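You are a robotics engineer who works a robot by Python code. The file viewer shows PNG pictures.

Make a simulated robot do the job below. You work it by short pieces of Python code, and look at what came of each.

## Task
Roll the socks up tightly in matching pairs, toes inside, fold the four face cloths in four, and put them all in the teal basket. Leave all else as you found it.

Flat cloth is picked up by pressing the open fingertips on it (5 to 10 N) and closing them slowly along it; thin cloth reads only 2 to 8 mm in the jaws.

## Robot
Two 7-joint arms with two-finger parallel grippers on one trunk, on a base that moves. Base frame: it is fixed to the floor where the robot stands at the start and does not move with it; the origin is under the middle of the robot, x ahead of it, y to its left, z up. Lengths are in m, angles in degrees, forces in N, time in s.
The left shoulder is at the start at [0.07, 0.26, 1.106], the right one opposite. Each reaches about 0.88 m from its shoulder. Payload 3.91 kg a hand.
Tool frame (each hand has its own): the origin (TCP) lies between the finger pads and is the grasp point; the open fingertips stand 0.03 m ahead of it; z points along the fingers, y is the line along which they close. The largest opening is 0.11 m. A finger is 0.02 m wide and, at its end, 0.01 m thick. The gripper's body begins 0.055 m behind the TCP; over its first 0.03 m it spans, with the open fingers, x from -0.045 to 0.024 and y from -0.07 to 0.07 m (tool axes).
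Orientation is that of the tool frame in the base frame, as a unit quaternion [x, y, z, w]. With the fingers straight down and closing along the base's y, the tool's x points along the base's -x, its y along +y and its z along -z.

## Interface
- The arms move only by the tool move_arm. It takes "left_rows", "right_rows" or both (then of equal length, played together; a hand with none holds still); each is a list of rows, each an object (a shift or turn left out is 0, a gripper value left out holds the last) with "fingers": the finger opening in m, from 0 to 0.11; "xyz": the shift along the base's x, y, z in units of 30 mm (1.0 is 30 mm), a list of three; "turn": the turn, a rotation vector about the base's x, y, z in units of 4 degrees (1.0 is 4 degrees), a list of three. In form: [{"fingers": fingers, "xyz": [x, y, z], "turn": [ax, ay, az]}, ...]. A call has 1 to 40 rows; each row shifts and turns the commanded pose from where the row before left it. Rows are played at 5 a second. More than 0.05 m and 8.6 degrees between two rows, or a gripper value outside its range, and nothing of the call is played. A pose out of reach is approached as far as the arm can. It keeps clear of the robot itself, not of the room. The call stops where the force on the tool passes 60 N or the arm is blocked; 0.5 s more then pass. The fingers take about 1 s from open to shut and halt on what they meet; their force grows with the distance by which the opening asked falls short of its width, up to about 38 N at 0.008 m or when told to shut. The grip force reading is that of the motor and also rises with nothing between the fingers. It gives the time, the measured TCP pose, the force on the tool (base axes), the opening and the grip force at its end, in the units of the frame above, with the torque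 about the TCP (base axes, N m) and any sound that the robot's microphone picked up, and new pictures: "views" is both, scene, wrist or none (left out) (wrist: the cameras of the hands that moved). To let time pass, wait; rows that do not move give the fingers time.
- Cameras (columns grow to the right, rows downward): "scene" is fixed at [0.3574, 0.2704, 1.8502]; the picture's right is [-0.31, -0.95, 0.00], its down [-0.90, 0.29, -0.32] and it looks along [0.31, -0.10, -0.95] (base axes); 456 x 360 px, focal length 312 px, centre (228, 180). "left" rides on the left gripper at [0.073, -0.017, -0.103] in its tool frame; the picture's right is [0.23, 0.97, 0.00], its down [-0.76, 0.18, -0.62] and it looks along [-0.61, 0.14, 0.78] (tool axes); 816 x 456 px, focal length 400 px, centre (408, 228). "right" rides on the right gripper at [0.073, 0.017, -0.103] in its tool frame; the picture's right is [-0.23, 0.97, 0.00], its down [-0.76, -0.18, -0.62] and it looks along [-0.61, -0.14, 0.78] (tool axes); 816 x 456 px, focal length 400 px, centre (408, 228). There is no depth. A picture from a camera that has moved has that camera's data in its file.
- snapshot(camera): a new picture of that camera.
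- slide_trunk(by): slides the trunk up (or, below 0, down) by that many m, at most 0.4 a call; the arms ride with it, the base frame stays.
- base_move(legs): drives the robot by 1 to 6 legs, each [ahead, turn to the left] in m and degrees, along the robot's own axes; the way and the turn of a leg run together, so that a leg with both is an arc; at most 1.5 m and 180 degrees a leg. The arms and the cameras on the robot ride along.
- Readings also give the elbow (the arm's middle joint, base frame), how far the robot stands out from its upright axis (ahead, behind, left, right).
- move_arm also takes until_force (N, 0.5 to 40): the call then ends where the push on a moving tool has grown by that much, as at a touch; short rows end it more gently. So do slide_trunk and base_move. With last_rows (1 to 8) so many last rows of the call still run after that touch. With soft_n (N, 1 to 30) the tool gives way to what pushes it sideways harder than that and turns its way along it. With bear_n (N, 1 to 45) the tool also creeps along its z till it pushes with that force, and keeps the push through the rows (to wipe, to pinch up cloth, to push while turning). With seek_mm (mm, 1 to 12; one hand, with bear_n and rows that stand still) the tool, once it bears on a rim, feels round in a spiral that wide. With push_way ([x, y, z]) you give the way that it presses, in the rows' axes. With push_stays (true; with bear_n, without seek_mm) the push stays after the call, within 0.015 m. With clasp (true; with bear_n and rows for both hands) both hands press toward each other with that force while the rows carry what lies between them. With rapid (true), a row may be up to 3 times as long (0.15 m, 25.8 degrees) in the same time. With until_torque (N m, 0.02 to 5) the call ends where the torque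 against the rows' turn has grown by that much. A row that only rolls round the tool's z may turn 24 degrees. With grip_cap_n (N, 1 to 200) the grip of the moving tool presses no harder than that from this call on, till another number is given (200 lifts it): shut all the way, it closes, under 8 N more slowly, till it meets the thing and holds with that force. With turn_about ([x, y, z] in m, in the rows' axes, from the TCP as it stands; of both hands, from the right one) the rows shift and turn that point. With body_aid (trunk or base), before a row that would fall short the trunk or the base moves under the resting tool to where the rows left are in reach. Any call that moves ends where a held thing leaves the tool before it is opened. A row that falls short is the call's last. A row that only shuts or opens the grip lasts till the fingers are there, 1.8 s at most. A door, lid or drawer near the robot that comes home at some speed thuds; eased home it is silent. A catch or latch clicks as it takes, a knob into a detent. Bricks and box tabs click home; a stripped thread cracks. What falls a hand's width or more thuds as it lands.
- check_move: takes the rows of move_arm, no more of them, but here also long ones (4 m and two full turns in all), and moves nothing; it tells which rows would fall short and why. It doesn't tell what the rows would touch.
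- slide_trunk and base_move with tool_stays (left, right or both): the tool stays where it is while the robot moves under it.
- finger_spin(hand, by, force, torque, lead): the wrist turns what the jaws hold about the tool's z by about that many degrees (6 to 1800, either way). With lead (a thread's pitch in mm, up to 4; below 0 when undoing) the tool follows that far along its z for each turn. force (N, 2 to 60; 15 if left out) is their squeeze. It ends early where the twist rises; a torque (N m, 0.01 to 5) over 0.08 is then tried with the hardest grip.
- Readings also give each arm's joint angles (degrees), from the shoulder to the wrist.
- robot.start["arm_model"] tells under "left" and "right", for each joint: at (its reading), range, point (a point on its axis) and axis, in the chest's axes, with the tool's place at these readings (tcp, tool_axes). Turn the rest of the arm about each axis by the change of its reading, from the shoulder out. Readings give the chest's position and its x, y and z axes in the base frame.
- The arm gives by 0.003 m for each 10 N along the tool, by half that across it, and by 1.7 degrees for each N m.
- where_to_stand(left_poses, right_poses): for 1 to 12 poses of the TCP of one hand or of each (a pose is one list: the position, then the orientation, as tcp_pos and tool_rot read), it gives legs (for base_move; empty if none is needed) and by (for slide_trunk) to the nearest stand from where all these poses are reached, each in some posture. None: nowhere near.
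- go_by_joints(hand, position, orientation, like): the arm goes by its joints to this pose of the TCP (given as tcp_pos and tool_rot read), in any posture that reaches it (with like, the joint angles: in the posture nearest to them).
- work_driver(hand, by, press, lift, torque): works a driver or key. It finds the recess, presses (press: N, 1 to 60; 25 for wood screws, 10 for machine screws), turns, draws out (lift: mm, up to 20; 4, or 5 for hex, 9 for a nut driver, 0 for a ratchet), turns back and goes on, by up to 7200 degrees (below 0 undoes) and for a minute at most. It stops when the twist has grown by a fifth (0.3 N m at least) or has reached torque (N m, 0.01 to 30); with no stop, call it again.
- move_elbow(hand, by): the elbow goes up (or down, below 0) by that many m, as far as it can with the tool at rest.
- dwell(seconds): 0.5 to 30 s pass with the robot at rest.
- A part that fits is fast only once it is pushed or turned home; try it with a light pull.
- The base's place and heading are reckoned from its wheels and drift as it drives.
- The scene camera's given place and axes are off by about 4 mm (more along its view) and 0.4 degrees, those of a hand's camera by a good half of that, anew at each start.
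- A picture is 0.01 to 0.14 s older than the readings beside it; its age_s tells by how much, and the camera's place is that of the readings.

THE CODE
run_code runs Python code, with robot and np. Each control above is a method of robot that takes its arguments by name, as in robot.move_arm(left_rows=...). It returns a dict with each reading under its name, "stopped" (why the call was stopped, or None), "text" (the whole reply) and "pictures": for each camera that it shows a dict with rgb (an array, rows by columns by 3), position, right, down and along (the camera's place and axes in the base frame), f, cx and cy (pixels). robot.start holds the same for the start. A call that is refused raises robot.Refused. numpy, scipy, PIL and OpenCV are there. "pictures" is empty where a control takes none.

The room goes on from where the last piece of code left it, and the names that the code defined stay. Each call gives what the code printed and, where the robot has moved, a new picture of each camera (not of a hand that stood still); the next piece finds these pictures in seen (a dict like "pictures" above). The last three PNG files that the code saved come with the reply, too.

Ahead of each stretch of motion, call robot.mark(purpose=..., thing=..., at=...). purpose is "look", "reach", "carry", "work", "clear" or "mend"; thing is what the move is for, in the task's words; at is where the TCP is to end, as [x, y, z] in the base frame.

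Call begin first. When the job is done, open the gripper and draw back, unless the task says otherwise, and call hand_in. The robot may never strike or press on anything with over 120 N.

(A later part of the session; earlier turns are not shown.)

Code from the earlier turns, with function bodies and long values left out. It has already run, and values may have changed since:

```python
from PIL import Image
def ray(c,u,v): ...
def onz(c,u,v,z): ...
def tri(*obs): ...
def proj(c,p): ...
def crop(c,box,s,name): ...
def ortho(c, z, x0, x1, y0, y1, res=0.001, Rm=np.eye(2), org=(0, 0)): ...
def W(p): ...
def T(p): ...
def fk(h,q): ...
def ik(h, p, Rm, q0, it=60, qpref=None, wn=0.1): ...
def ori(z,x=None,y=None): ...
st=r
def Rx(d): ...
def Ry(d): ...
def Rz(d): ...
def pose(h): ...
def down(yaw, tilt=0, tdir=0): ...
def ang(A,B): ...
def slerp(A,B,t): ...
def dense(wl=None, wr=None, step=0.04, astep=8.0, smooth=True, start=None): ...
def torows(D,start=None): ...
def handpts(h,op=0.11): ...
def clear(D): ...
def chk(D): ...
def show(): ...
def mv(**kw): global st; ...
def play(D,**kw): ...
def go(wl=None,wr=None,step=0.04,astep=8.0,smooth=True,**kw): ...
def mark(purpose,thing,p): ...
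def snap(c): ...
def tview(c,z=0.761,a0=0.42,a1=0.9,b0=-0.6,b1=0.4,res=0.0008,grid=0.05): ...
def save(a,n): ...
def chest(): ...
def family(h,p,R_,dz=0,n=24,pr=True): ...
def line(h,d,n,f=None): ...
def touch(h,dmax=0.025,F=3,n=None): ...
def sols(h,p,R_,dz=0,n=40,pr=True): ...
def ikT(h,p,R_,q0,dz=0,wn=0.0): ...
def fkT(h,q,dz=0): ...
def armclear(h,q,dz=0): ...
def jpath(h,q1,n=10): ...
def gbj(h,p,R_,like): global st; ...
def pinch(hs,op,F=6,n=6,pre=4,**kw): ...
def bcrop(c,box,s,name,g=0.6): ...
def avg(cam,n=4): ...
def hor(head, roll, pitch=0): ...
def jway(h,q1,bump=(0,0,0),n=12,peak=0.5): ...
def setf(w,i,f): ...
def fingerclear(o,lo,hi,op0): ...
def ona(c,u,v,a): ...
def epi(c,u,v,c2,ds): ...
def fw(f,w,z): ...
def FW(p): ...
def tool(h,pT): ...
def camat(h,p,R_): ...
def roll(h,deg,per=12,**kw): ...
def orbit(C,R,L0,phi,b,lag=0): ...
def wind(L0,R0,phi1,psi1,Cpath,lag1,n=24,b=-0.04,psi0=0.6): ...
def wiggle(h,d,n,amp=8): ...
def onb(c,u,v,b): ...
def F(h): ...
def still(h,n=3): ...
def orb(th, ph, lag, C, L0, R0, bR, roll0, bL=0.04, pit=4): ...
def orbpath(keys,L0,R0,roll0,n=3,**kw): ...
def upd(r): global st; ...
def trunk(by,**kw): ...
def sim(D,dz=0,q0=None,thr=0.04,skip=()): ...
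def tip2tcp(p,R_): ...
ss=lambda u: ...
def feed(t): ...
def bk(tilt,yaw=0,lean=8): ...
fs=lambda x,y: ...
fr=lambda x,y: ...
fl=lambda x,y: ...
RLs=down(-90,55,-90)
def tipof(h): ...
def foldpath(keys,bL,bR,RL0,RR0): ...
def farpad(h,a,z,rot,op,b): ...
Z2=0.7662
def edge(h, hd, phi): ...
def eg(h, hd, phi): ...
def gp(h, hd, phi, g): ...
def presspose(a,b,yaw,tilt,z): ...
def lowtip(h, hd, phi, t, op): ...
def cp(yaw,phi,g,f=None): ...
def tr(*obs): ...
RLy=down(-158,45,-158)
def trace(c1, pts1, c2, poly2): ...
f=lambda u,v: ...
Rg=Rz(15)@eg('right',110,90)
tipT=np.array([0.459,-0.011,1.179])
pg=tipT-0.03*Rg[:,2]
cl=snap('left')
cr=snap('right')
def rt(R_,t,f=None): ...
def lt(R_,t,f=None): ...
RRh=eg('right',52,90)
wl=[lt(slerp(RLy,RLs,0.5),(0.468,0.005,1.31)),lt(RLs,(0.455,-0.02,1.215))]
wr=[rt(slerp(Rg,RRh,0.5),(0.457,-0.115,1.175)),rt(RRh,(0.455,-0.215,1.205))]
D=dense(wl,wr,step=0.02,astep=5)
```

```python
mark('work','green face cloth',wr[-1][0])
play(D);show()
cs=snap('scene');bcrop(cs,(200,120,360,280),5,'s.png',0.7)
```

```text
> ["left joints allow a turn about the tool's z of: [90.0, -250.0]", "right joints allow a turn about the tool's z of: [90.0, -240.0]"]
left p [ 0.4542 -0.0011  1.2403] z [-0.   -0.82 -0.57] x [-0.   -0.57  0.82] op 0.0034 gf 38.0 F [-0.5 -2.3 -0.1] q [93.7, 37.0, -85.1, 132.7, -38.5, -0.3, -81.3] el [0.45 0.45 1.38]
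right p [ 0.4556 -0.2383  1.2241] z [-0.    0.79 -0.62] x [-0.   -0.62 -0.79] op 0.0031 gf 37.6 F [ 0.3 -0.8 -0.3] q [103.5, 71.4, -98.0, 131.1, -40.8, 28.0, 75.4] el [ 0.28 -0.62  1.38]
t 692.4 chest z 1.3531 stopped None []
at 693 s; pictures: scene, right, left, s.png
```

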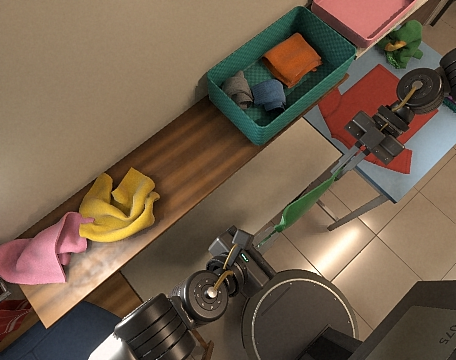

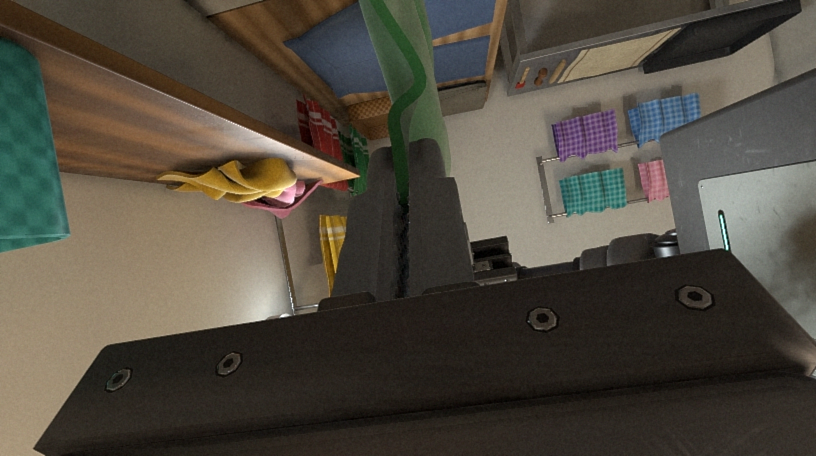

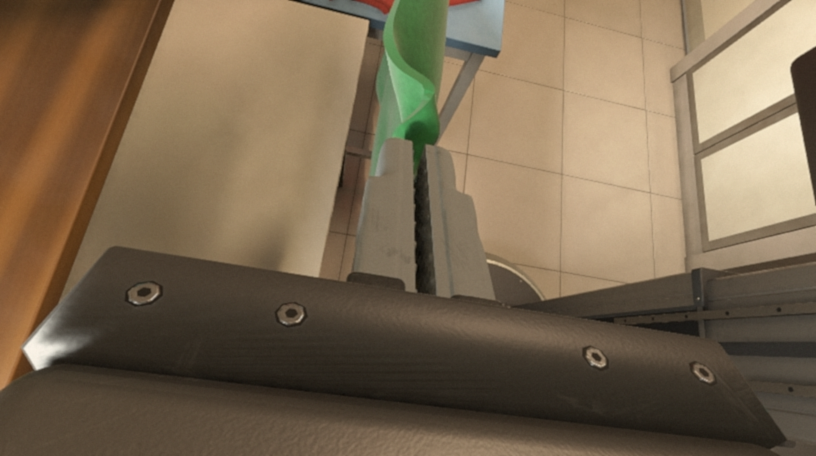

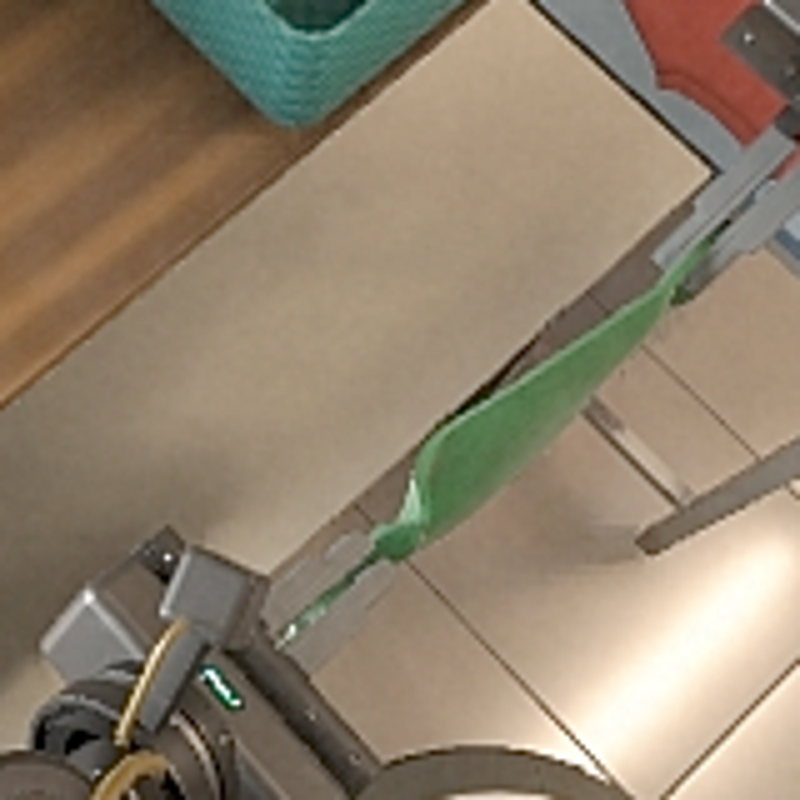

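```python
mark('carry','green face cloth',(0.68,-0.24,0.85))
trunk(-0.25)
RL6=down(-90,62,-90);bL,bR=-0.016,-0.222
def both(keys,dzL=0.0,daL=0.0):
    wl=[];wr=[]
    for a,z,rot in keys:
        wl.append(lt(Ry(-rot)@RL6,(a+daL,bL,z+dzL)));wr.append(rt(eg('right',52,90-rot),(a,bR,z)))
    return wl,wr
wl,wr=both([(0.475,0.915,0),(0.53,0.862,0),(0.60,0.84,5),(0.67,0.832,12)])
D=dense(wl,wr,step=0.016,astep=5);chk(D);sim(D)
```

```text
> ['trunk travel left (down, up): [-0.613, 0.327]']
rows 18 clear {} | every row is in reach
left q [  77.   29.  -92.   85.  -25.   20. -127.] el [0.47 0.41 1.03] err 0.0 margin 12 {}
right q [  89.   48. -106.   85.  -29.   34.   46.] el [ 0.4  -0.54  1.09] err 0.0 margin 14 {}
at 696 s; pictures: scene, right, left
```

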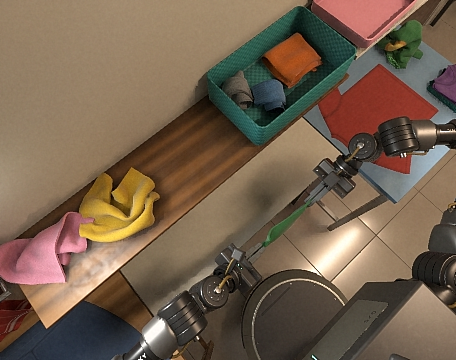

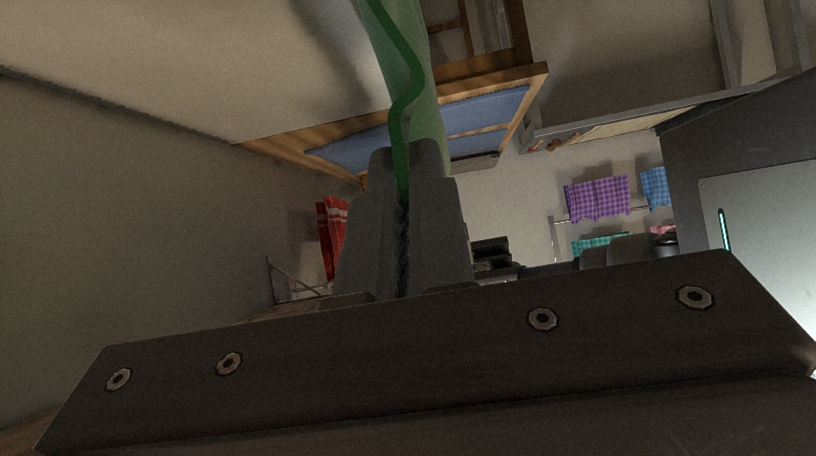

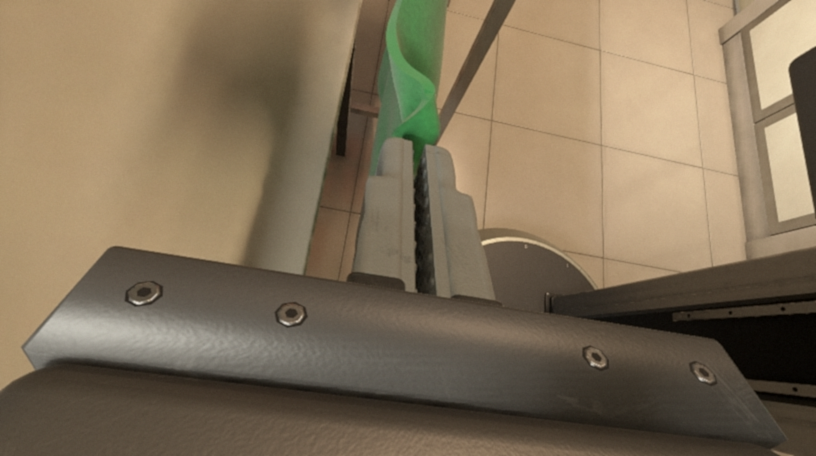

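```python
play(D);show()
cs=avg('scene');Image.fromarray(tview(cs,0.764,0.42,0.76,-0.35,0.1,0.0005,0.05)).save('a.png')
```

```text
> ["left joints allow a turn about the tool's z of: [70.0, -330.0]", "right joints allow a turn about the tool's z of: [140.0, -230.0]"]
left p [0.6651 0.0053 0.8534] z [ 0.1  -0.88 -0.46] x [-0.18 -0.47  0.87] op 0.0034 gf 38.6 F [-0.5 -3.2  0.9] q [77.0, 29.0, -91.2, 84.9, -25.6, 19.4, -126.8] el [0.47 0.41 1.02]
right p [ 0.6659 -0.2457  0.8496] z [ 0.13  0.79 -0.6 ] x [ 0.16 -0.62 -0.77] op 0.0031 gf 38.2 F [-0.   0.7 -0.8] q [88.3, 48.6, -105.2, 85.3, -29.7, 33.7, 45.0] el [ 0.4  -0.54  1.09]
t 701.2 chest z 1.1022 stopped None []
at 701 s; pictures: scene, right, left, a.png
```

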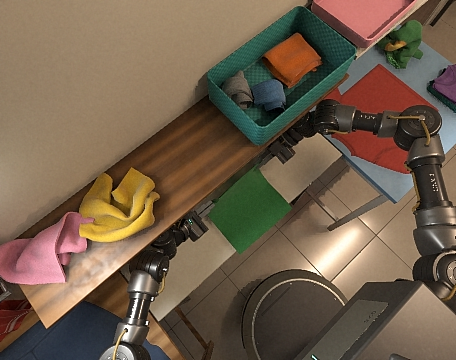

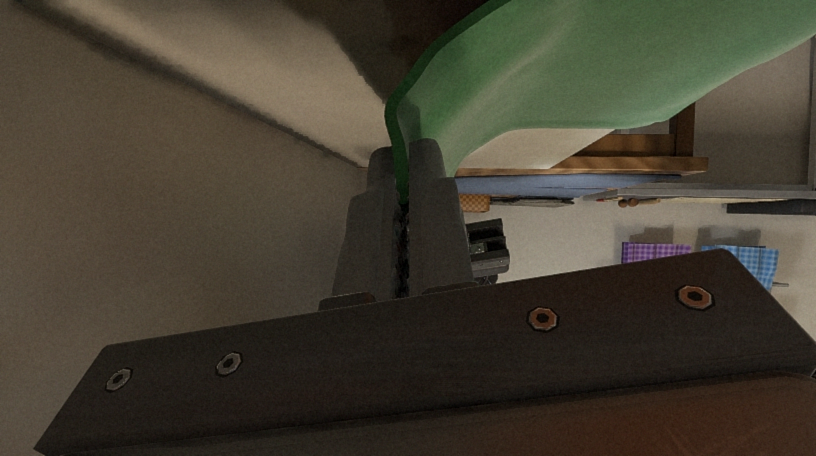

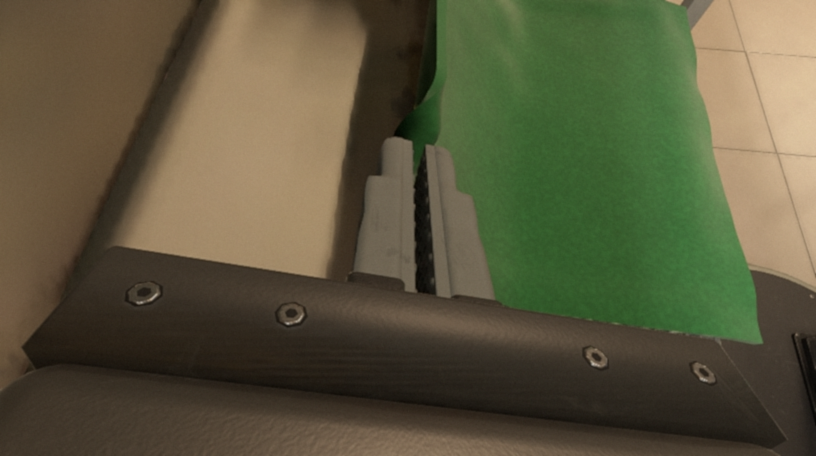

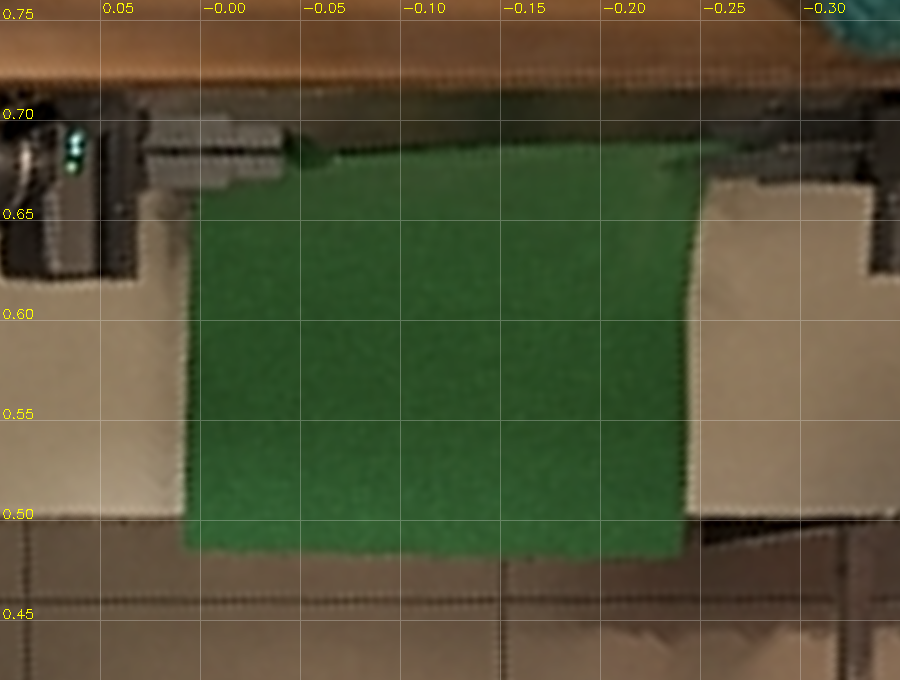

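```python
bL,bR=-0.017,-0.221
wl,wr=both([(0.71,0.832,12),(0.69,0.85,10),(0.648,0.865,10),(0.602,0.853,16),(0.565,0.822,22),(0.55,0.795,25)])
D1=dense(wl[:1],wr[:1],step=0.012);D2=dense(wl[1:],wr[1:],step=0.015,astep=5,start={'left':wl[0][:2],'right':wr[0][:2]})
D={h:D1[h]+D2[h] for h in D1};print(clear(D));sim(D)
mark('work','green face cloth',wr[-1][0])
play(D);show()
cs=avg('scene');Image.fromarray(tview(cs,0.764,0.42,0.76,-0.35,0.1,0.0005,0.05)).save('a.png')
```

```text
{('left', 'table'): (0.026, 17), ('right', 'shelf'): (0.027, 8), ('right', 'table'): (0.025, 17)}
left q [  66.   38.  -93.  113.  -15.   -7. -141.] el [0.42 0.46 0.97] err 0.0 margin 31 {'table': (0.026, 17)}
right q [  80.   65. -107.  115.  -17.   10.   33.] el [ 0.31 -0.6   1.06] err 0.0 margin 29 {'shelf': (0.026, 6), 'table': (0.025, 17)}
  > ["left joints allow a turn about the tool's z of: [30.0, -320.0]", "right joints allow a turn about the tool's z of: [140.0, -210.0]"]
left p [0.5407 0.005  0.8154] z [ 0.2  -0.88 -0.42] x [-0.38 -0.47  0.8 ] op 0.0034 gf 38.1 F [-0.7 -2.3  0.7] q [66.5, 38.4, -94.0, 113.2, -14.2, -6.5, -141.9] el [0.42 0.46 0.98]
right p [ 0.5422 -0.2441  0.8113] z [ 0.26  0.79 -0.56] x [ 0.33 -0.62 -0.71] op 0.0027 gf 38.5 F [ 0.2 -0.2 -0.3] q [78.8, 64.8, -106.3, 115.0, -17.0, 10.0, 33.1] el [ 0.31 -0.6   1.06]
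t 706.1 chest z 1.1034 stopped None []
at 706 s; pictures: scene, right, left, a.png
```

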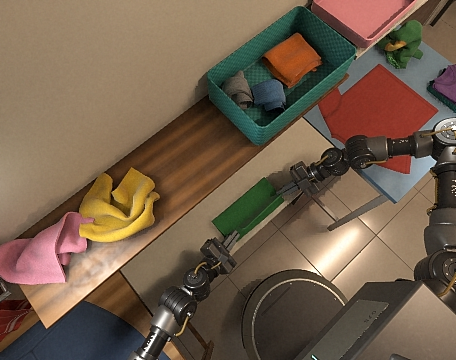

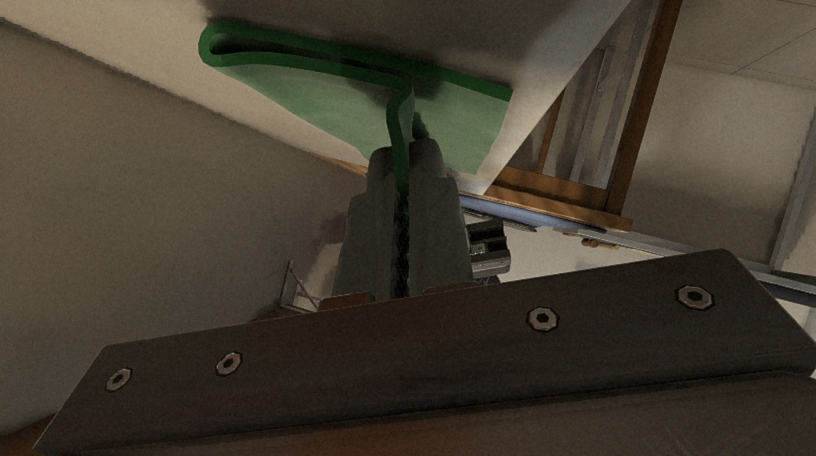

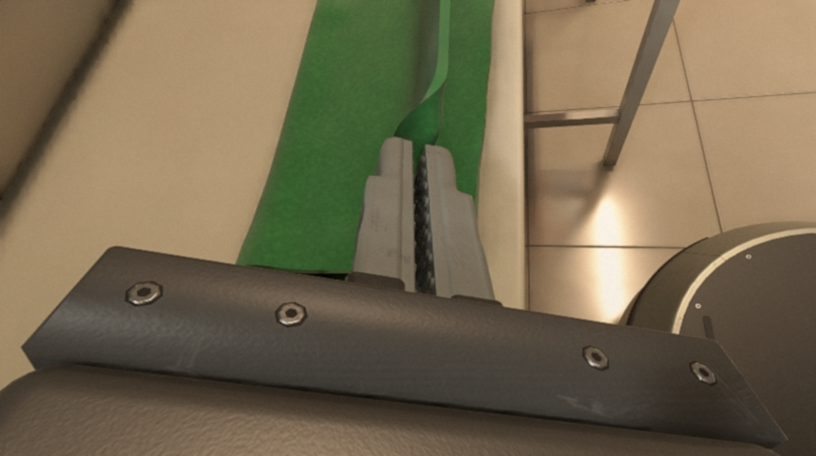

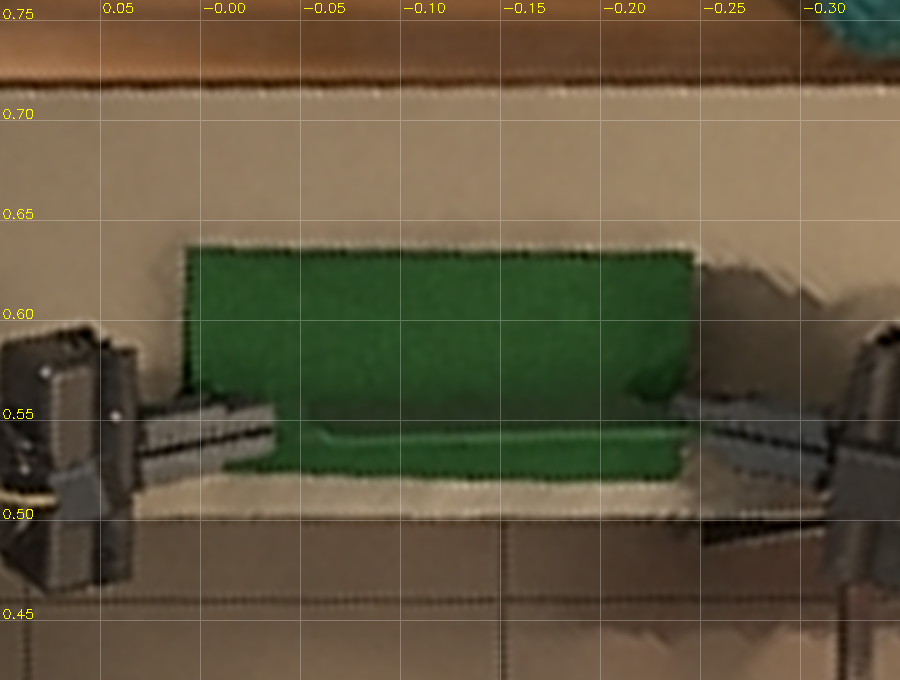

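```python
wl,wr=both([(0.548,0.778,26)])
D=dense(wl,wr,step=0.005,astep=5);print(clear(D))
play(D)
mark('clear','green face cloth',wr[-1][0]+[-0.01,0,0.04])
rows={h+'_rows':line(h,(-0.006,0,0.004),2,0.04)+[{'fingers':0.04}] for h in('left','right')}
mv(**rows);show()
cs=avg('scene');Image.fromarray(tview(cs,0.766,0.42,0.76,-0.35,0.1,0.0005,0.05)).save('a.png')
```

```text
{('left', 'table'): (0.023, 1), ('right', 'table'): (0.008, 3)}
  > ["left joints allow a turn about the tool's z of: [30.0, -330.0]", "right joints allow a turn about the tool's z of: [140.0, -200.0]"]
  > ["left joints allow a turn about the tool's z of: [30.0, -320.0]", "right joints allow a turn about the tool's z of: [140.0, -200.0]"]
left p [0.532  0.0055 0.803 ] z [ 0.2  -0.88 -0.42] x [-0.39 -0.47  0.8 ] op 0.0405 gf 0.0 F [-0.5 -1.6  0.7] q [64.5, 38.6, -94.4, 113.5, -12.8, -7.4, -144.5] el [0.41 0.46 0.97]
right p [ 0.5341 -0.2448  0.7989] z [ 0.27  0.79 -0.55] x [ 0.35 -0.62 -0.71] op 0.0394 gf 0.0 F [ 0.1 -0.9  2.4] q [76.3, 65.3, -106.5, 115.4, -15.1, 8.8, 30.5] el [ 0.31 -0.6   1.05]
t 708.2 chest z 1.1034 stopped None []
at 708 s; pictures: scene, right, left, a.png
```

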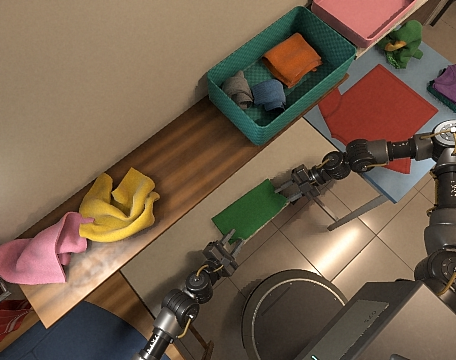

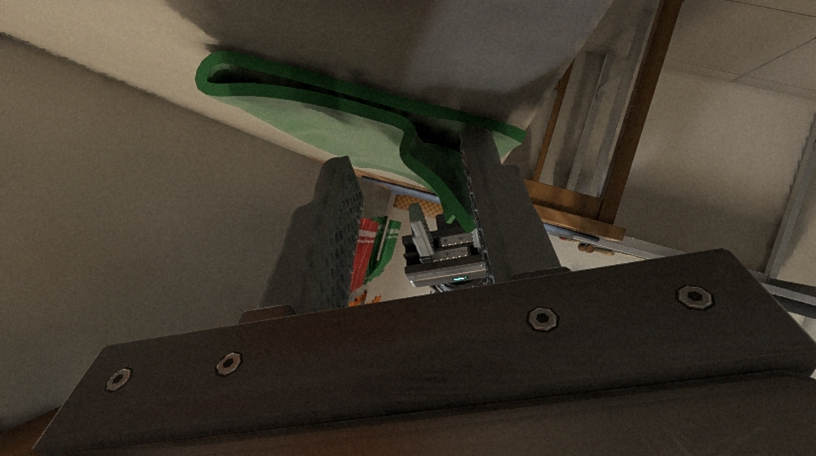

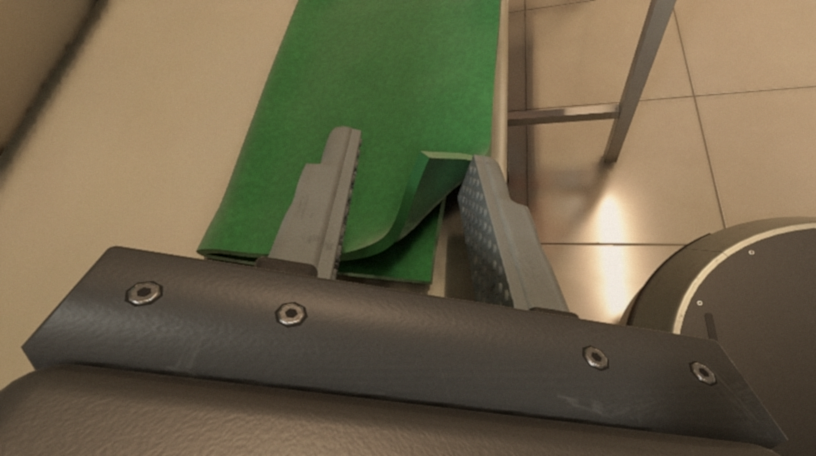

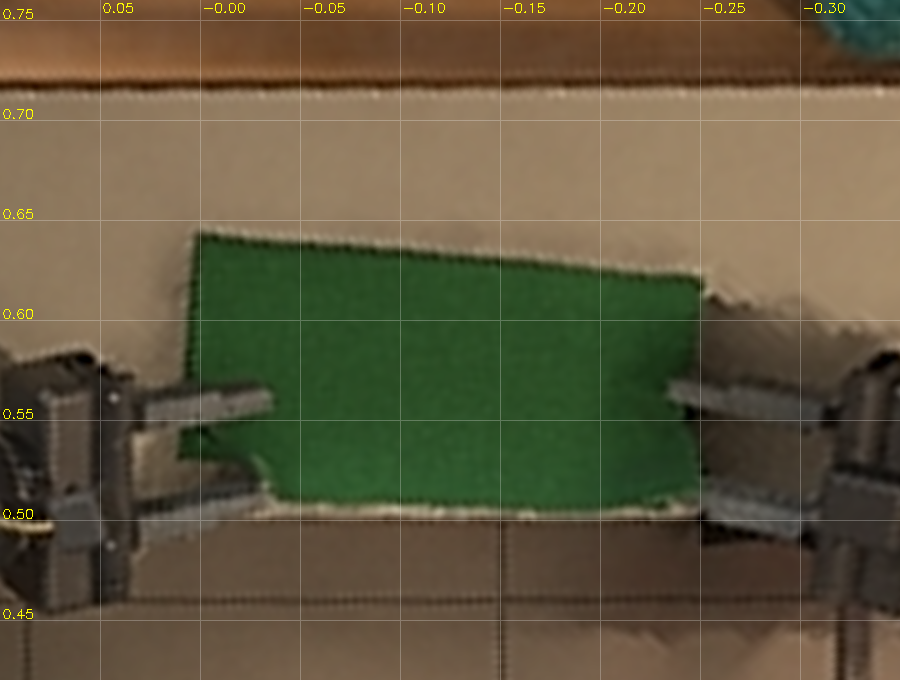

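```python
cl=avg('left');cr=avg('right');bcrop(cl,(180,90,560,320),2.8,'l.png',0.6);bcrop(cr,(370,90,560,260),5,'r.png',0.5)
print(tr((cl,423,152),(cr,449,221)),tr((cl,423,152),(cs,*proj(cs,W(np.array([0.53,-0.02,0.80]))))))
for uv in [(433,283),(198,254),(440,210),(492,140),(500,20)]:print(uv,T(onz(cl,*uv,0.764)).round(4))
print(tipof('left'))
```

```text
(array([ 0.529 , -0.0183,  0.8024]), [0.0001, 0.0001]) (array([ 0.5298, -0.02  ,  0.8001]), [0.0001, 0.0001])
(433, 283) [0.5303 0.0162 0.764 ]
(198, 254) [0.6464 0.005  0.764 ]
(440, 210) [ 0.5299 -0.016   0.764 ]
(492, 140) [ 0.5089 -0.0505  0.764 ]
(500, 20) [ 0.5062 -0.1269  0.764 ]
[ 0.542  -0.0164  0.7824]
at 708 s; pictures: l.png, r.png
```

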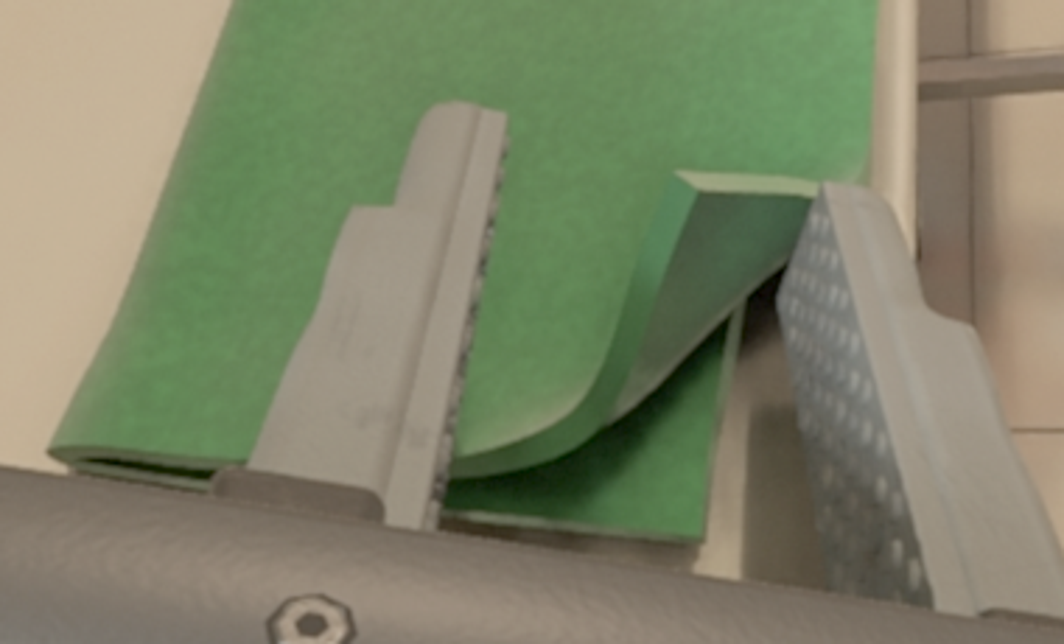

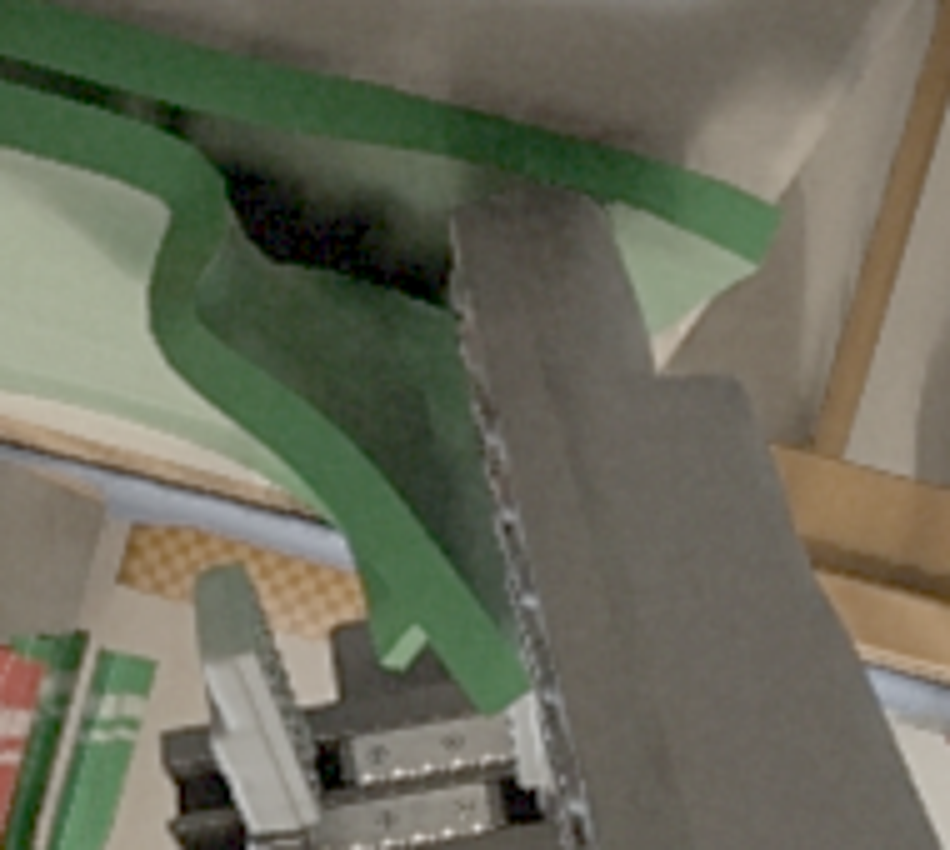

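```python
mark('mend','green face cloth',(0.55,-0.245,0.81))
mv(left_rows=line('left',(-0.008,0,0.002),2,0.0)+[{},{},{}],right_rows=line('right',(-0.012,0,0.008),2,0.0)+[{},{},{}]);show()
tL=tipof('left');p,R_=pose('right');tR=p+0.03*R_[:,2];print(tL,tR)
```

```text
> ["left joints allow a turn about the tool's z of: [30.0, -320.0]", "right joints allow a turn about the tool's z of: [140.0, -200.0]"]
left p [0.524  0.0053 0.8048] z [ 0.21 -0.88 -0.42] x [-0.39 -0.47  0.79] op 0.0027 gf 38.1 F [-0.2 -1.8  1. ] q [64.3, 39.1, -94.4, 115.4, -12.7, -8.9, -144.3] el [0.41 0.46 0.96]
right p [ 0.5212 -0.2448  0.8063] z [ 0.27  0.79 -0.55] x [ 0.35 -0.62 -0.71] op 0.0027 gf 38.6 F [ 0.  -0.7 -0.5] q [78.8, 66.8, -109.1, 118.6, -14.5, 7.5, 31.2] el [ 0.3  -0.61  1.06]
t 709.3 chest z 1.1023 stopped None []
[ 0.534  -0.0165  0.7842] [ 0.5294 -0.2212  0.7897]
at 709 s; pictures: scene, right, left
```

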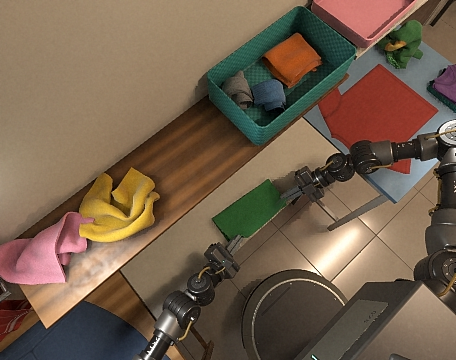

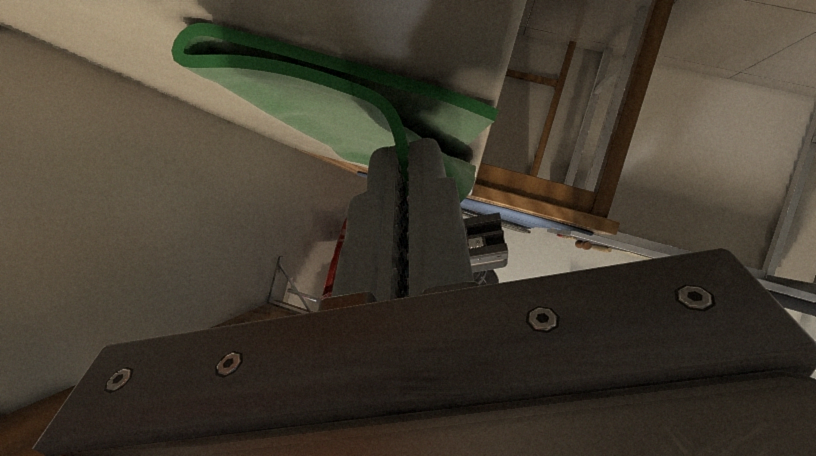

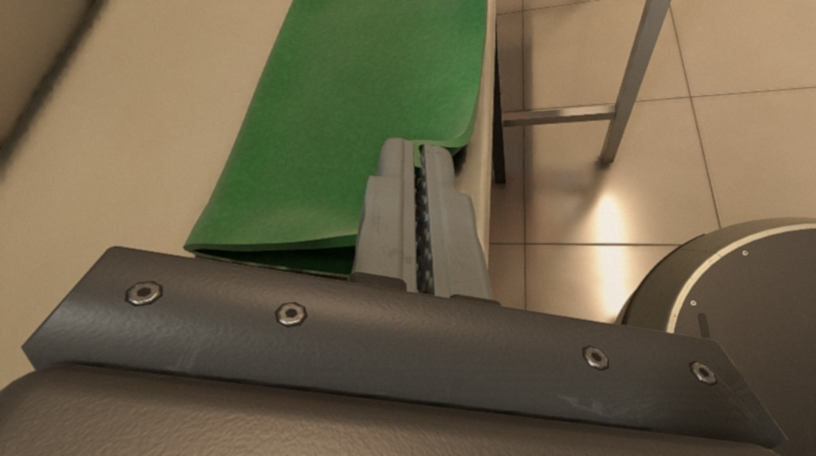

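```python
Rzs=Rz(-5)
def both2(keys):
    wl=[];wr=[]
    for a,z,rot in keys:
        wl.append(lt(Rzs@Ry(-rot)@down(-90,66,-90),(a+0.012,-0.003,z)));wr.append(rt(Rzs@eg('right',52,90-rot),(a-0.012,-0.222,z)))
    return wl,wr
wl,wr=both2([(0.565,0.83,22),(0.615,0.866,14),(0.585,0.845,20),(0.555,0.80,26)])
D=dense(wl,wr,step=0.014,astep=5);print(clear(D));sim(D)
play(D);show()
cs=avg('scene');Image.fromarray(tview(cs,0.764,0.42,0.76,-0.35,0.1,0.0005,0.05)).save('a.png')
```

```text
{('left', 'table'): (0.012, 16), ('right', 'table'): (0.028, 0)}
left q [  68.   39.  -94.  106.  -14.    9. -145.] el [0.42 0.46 0.98] err 0.0 margin 27 {'table': (0.012, 16)}
right q [  79.   67. -108.  120.  -14.    3.   35.] el [ 0.3  -0.61  1.06] err 0.0 margin 24 {'table': (0.028, 0)}
  > ["left joints allow a turn about the tool's z of: [30.0, -330.0]", "right joints allow a turn about the tool's z of: [130.0, -210.0]"]
left p [0.5594 0.0207 0.8186] z [ 0.09 -0.92 -0.37] x [-0.43 -0.37  0.82] op 0.0027 gf 38.0 F [-0.4 -2.4  0.7] q [67.9, 39.3, -93.9, 105.8, -14.5, 8.9, -145.2] el [0.42 0.46 0.98]
right p [ 0.5332 -0.2445  0.8159] z [ 0.33  0.77 -0.55] x [ 0.29 -0.64 -0.71] op 0.0027 gf 37.4 F [ 0.1 -0.3 -0.3] q [79.0, 66.9, -107.7, 119.7, -14.2, 3.7, 35.2] el [ 0.3  -0.61  1.06]
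t 713.2 chest z 1.1023 stopped None []
at 713 s; pictures: scene, right, left, a.png
```

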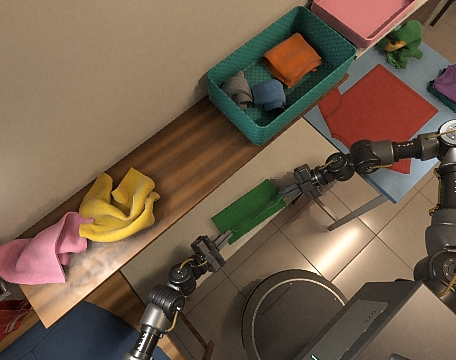

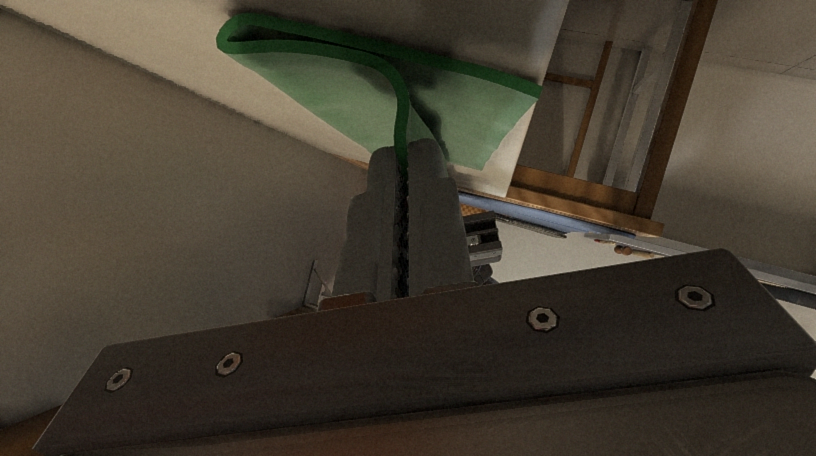

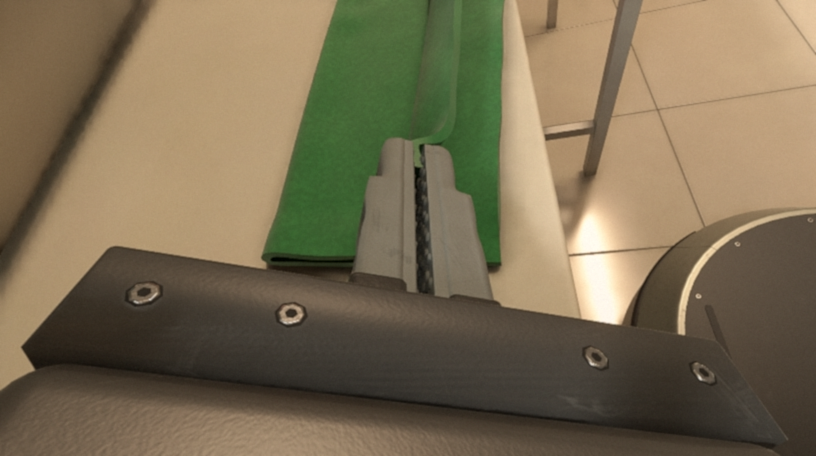

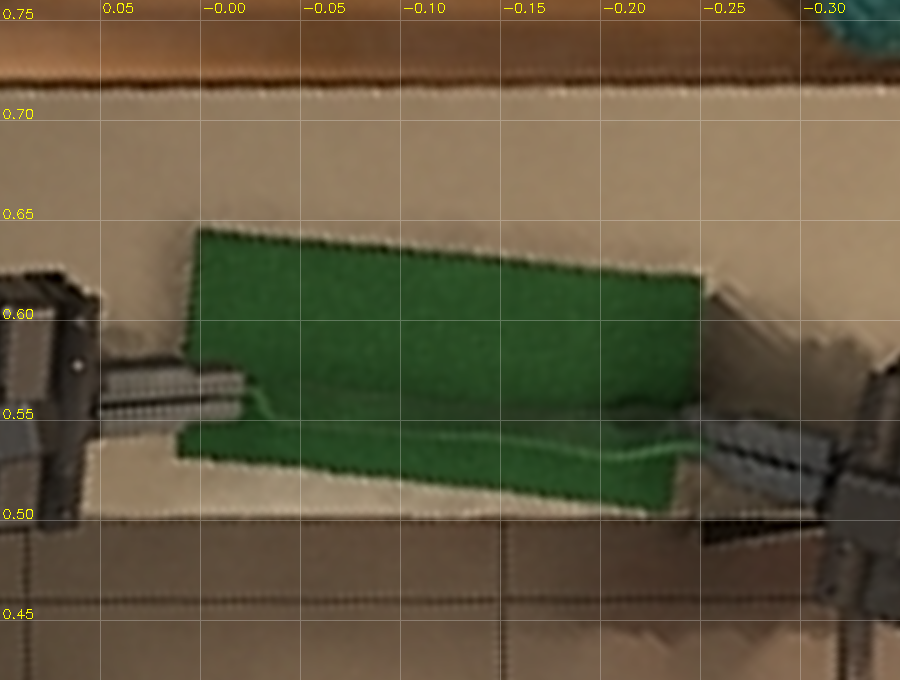

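```python
cr=avg('right');bcrop(cr,(200,0,560,210),3,'r.png',0.5)
def side(c,pts,p0,hdg):
    # intersect with the vertical plane through p0 having horizontal heading hdg
    n=np.array([-np.sin(np.radians(hdg)),np.cos(np.radians(hdg)),0]);o=[]
    for uv in pts:
        a,d=ray(c,*uv);a=T(a);d=T(d);o.append(a+d*((np.array(p0)-a)@n)/(d@n))
    o=np.array(o);return o,np.linalg.norm(np.diff(o,axis=0),axis=1).sum()
lo,Ll=side(cr,[(541,93),(400,56),(300,28),(245,17),(226,25),(223,38)],(0.505,-0.234,0),-6);print(lo.round(3),Ll)
up,Lu=side(cr,[(223,38),(235,48),(290,45),(340,52),(380,64),(400,85),(402,120),(402,150),(403,170)],(0.505,-0.234,0),-6);print(up.round(3),Lu)
```

```text
[[ 0.503 -0.234  0.769]
 [ 0.55  -0.239  0.768]
 [ 0.587 -0.243  0.766]
 [ 0.607 -0.245  0.766]
 [ 0.613 -0.245  0.771]
 [ 0.613 -0.245  0.775]] 0.11729515533656323
[[ 0.613 -0.245  0.775]
 [ 0.608 -0.245  0.778]
 [ 0.589 -0.243  0.772]
 [ 0.571 -0.241  0.771]
 [ 0.556 -0.239  0.772]
 [ 0.548 -0.239  0.777]
 [ 0.544 -0.238  0.788]
 [ 0.542 -0.238  0.798]
 [ 0.54  -0.238  0.804]] 0.09720746343803408
at 713 s; pictures: r.png
```

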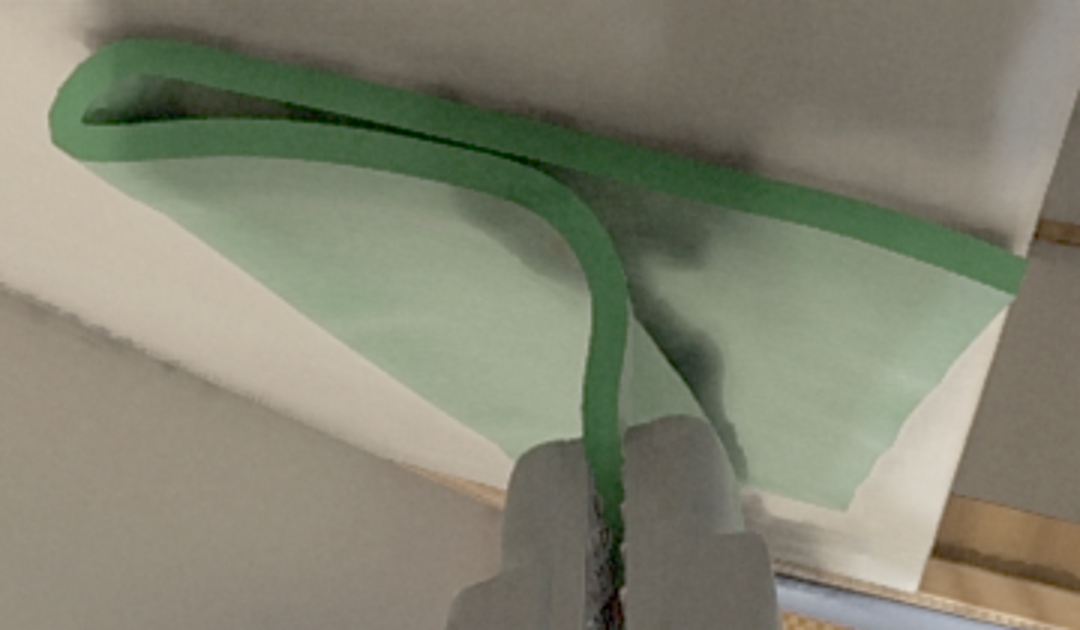

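```python
wl,wr=both2([(0.538,0.784,24)])
D=dense(wl,wr,step=0.008,astep=5);print(clear(D))
play(D)
mark('clear','green face cloth',wr[-1][0]+[-0.03,0,0.05])
mv(left_rows=line('left',(-0.008,0.004,0.010),3,0.035)+line('left',(-0.03,0.02,0.008),3,0.035)+line('left',(-0.02,0.03,0.03),2),
   right_rows=line('right',(-0.008,-0.002,0.010),3,0.035)+line('right',(-0.02,-0.01,0.018),3,0.035)+line('right',(0,0,0.03),2));show()
cs=avg('scene');Image.fromarray(tview(cs,0.766,0.42,0.76,-0.35,0.1,0.0005,0.05)).save('a.png')
```

```text
{('left', 'table'): (0.006, 1), ('right', 'table'): (0.018, 2)}
  > ["left joints allow a turn about the tool's z of: [30.0, -330.0]", "right joints allow a turn about the tool's z of: [130.0, -200.0]"]
  > ["left joints allow a turn about the tool's z of: [30.0, -310.0]", "right joints allow a turn about the tool's z of: [130.0, -210.0]"]
left p [0.4852 0.0754 0.8518] z [ 0.09 -0.92 -0.37] x [-0.41 -0.37  0.83] op 0.0347 gf 0.1 F [-0.3 -2.   0.2] q [68.8, 52.5, -94.9, 123.6, -14.4, 4.8, -143.1] el [0.37 0.53 1.01]
right p [ 0.4882 -0.2574  0.8594] z [ 0.32  0.76 -0.56] x [ 0.27 -0.64 -0.72] op 0.0347 gf 0.1 F [-0.1 -1.   0.1] q [83.0, 75.1, -104.7, 130.0, -20.9, 2.7, 40.2] el [ 0.25 -0.63  1.08]
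t 716.7 chest z 1.1021 stopped None []
at 717 s; pictures: scene, right, left, a.png
```

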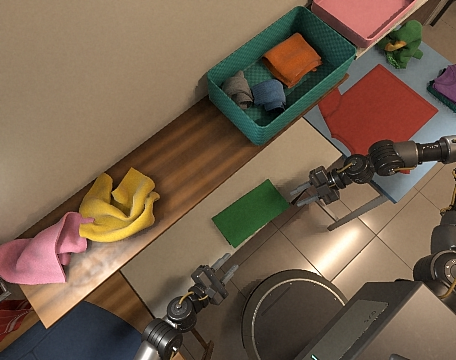

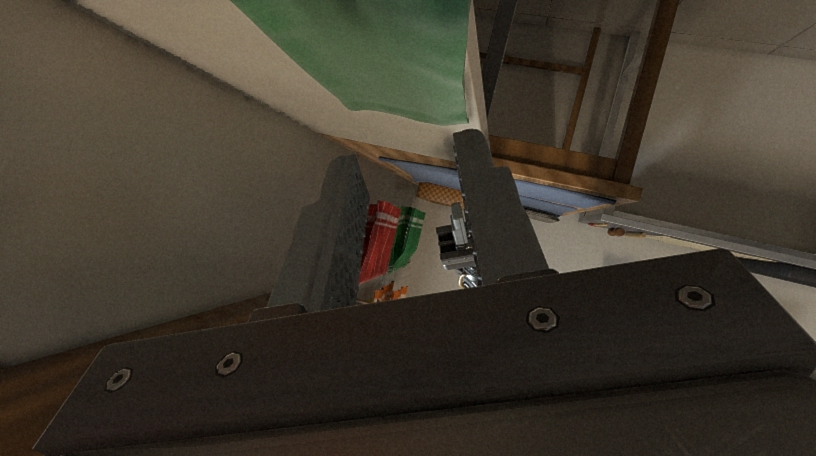

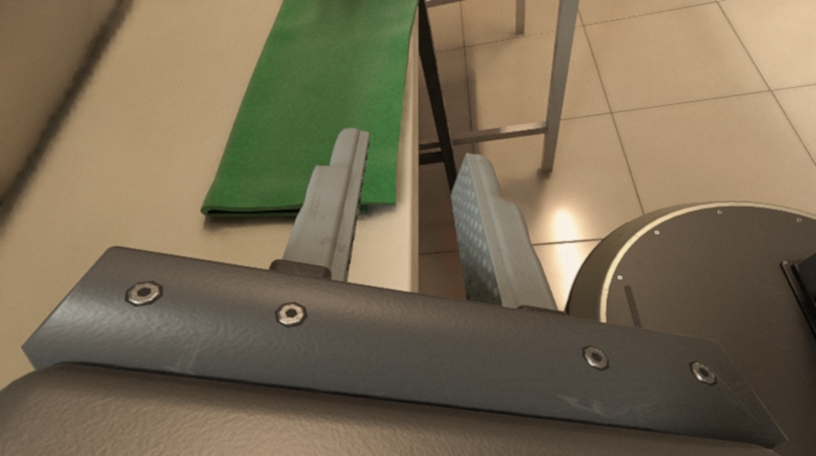

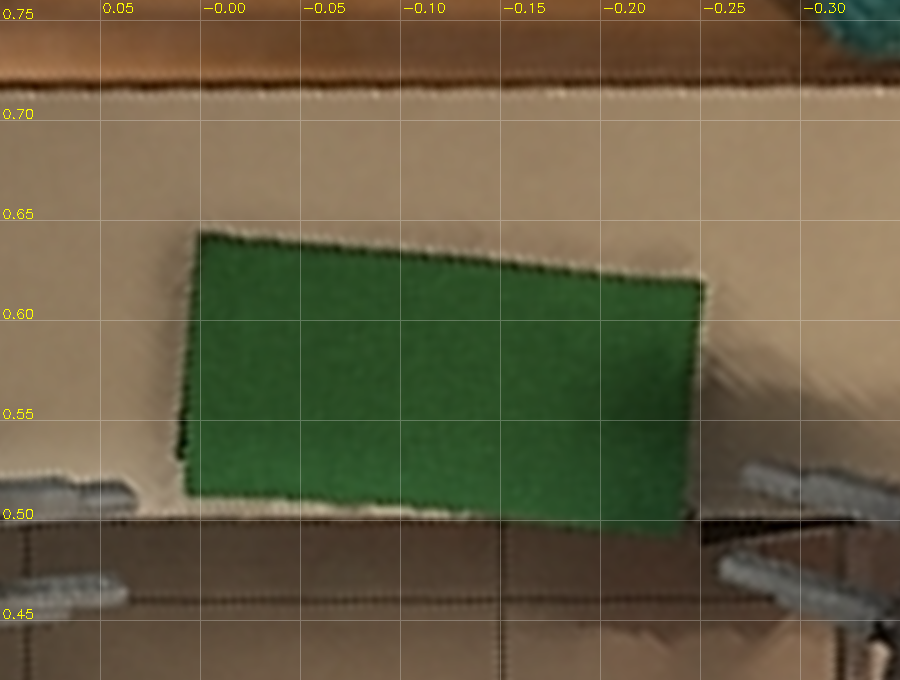

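```python
def turnstrip(name,ca,cb,skew,aend=0.602,bend=-0.265):
    k0=presspose(ca,cb,skew,22,Z2)
    w=[(k0[0]+[-0.02,-0.04,0.045],slerp(pose('right')[1],k0[1],0.7),0.10),(k0[0]+[0,0,0.02],k0[1],0.10),(k0[0]+[0,0,0.003],k0[1],0.10)]
    D0=dense(None,w,step=0.022)
    db=bend-cb
    rot=[presspose(*k,Z2)+(0.10,) for k in [(max(0.597,ca),cb+0.15*db,12,28),(0.622,cb+0.47*db,42,38),(0.622,cb+0.8*db,68,45),(aend,bend,90,48)]]
    print(clear(D0));sim(D0)
    mark('reach',name,k0[0]);play(D0)
    mark('work',name,rot[-1][0])
    mv(right_rows=[{},{},{}],bear_n=5,push_way=[0,0,-1]);print(st['right_wrist_force'],tipof('right'))
    play(dense(None,rot,step=0.012,astep=4.5),bear_n=5,push_way=[0,0,-1]);show()
turnstrip('green face cloth',0.572,-0.1215,-5.5)
cs=avg('scene');Image.fromarray(tview(cs,0.767,0.42,0.76,-0.45,0.0,0.0005,0.05)).save('a.png')
```

```text
{}
right q [ 101.   11. -117.  113.  -70.  -21.   17.] el [ 0.5  -0.32  1.16] err 0.0 margin 14 {'table': (0.003, 13)}
  > ["right joints allow a turn about the tool's z of: [150.0, -190.0]"]
  > ["right joints allow a turn about the tool's z of: [150.0, -190.0]"]
[0.4, -1.0, 1.9] [ 0.5719 -0.1211  0.7675]
  > ["right joints allow a turn about the tool's z of: [320.0, -50.0]"]
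left p [0.4854 0.0758 0.8522] z [ 0.09 -0.93 -0.37] x [-0.41 -0.37  0.83] op 0.0347 gf 0.1 F [-0.  -2.1  0.3] q [68.7, 52.5, -94.9, 123.4, -14.4, 5.0, -143.3] el [0.37 0.53 1.01]
right p [ 0.6029 -0.2802  0.7931] z [ 0.    0.75 -0.67] x [-0.    0.67  0.75] op 0.1003 gf 0.1 F [0.4 0.5 4.4] q [93.5, 50.7, -124.3, 90.2, -21.9, 36.7, -127.3] el [ 0.39 -0.55  1.1 ]
t 726.0 chest z 1.1035 stopped None []
at 726 s; pictures: scene, right, a.png
```

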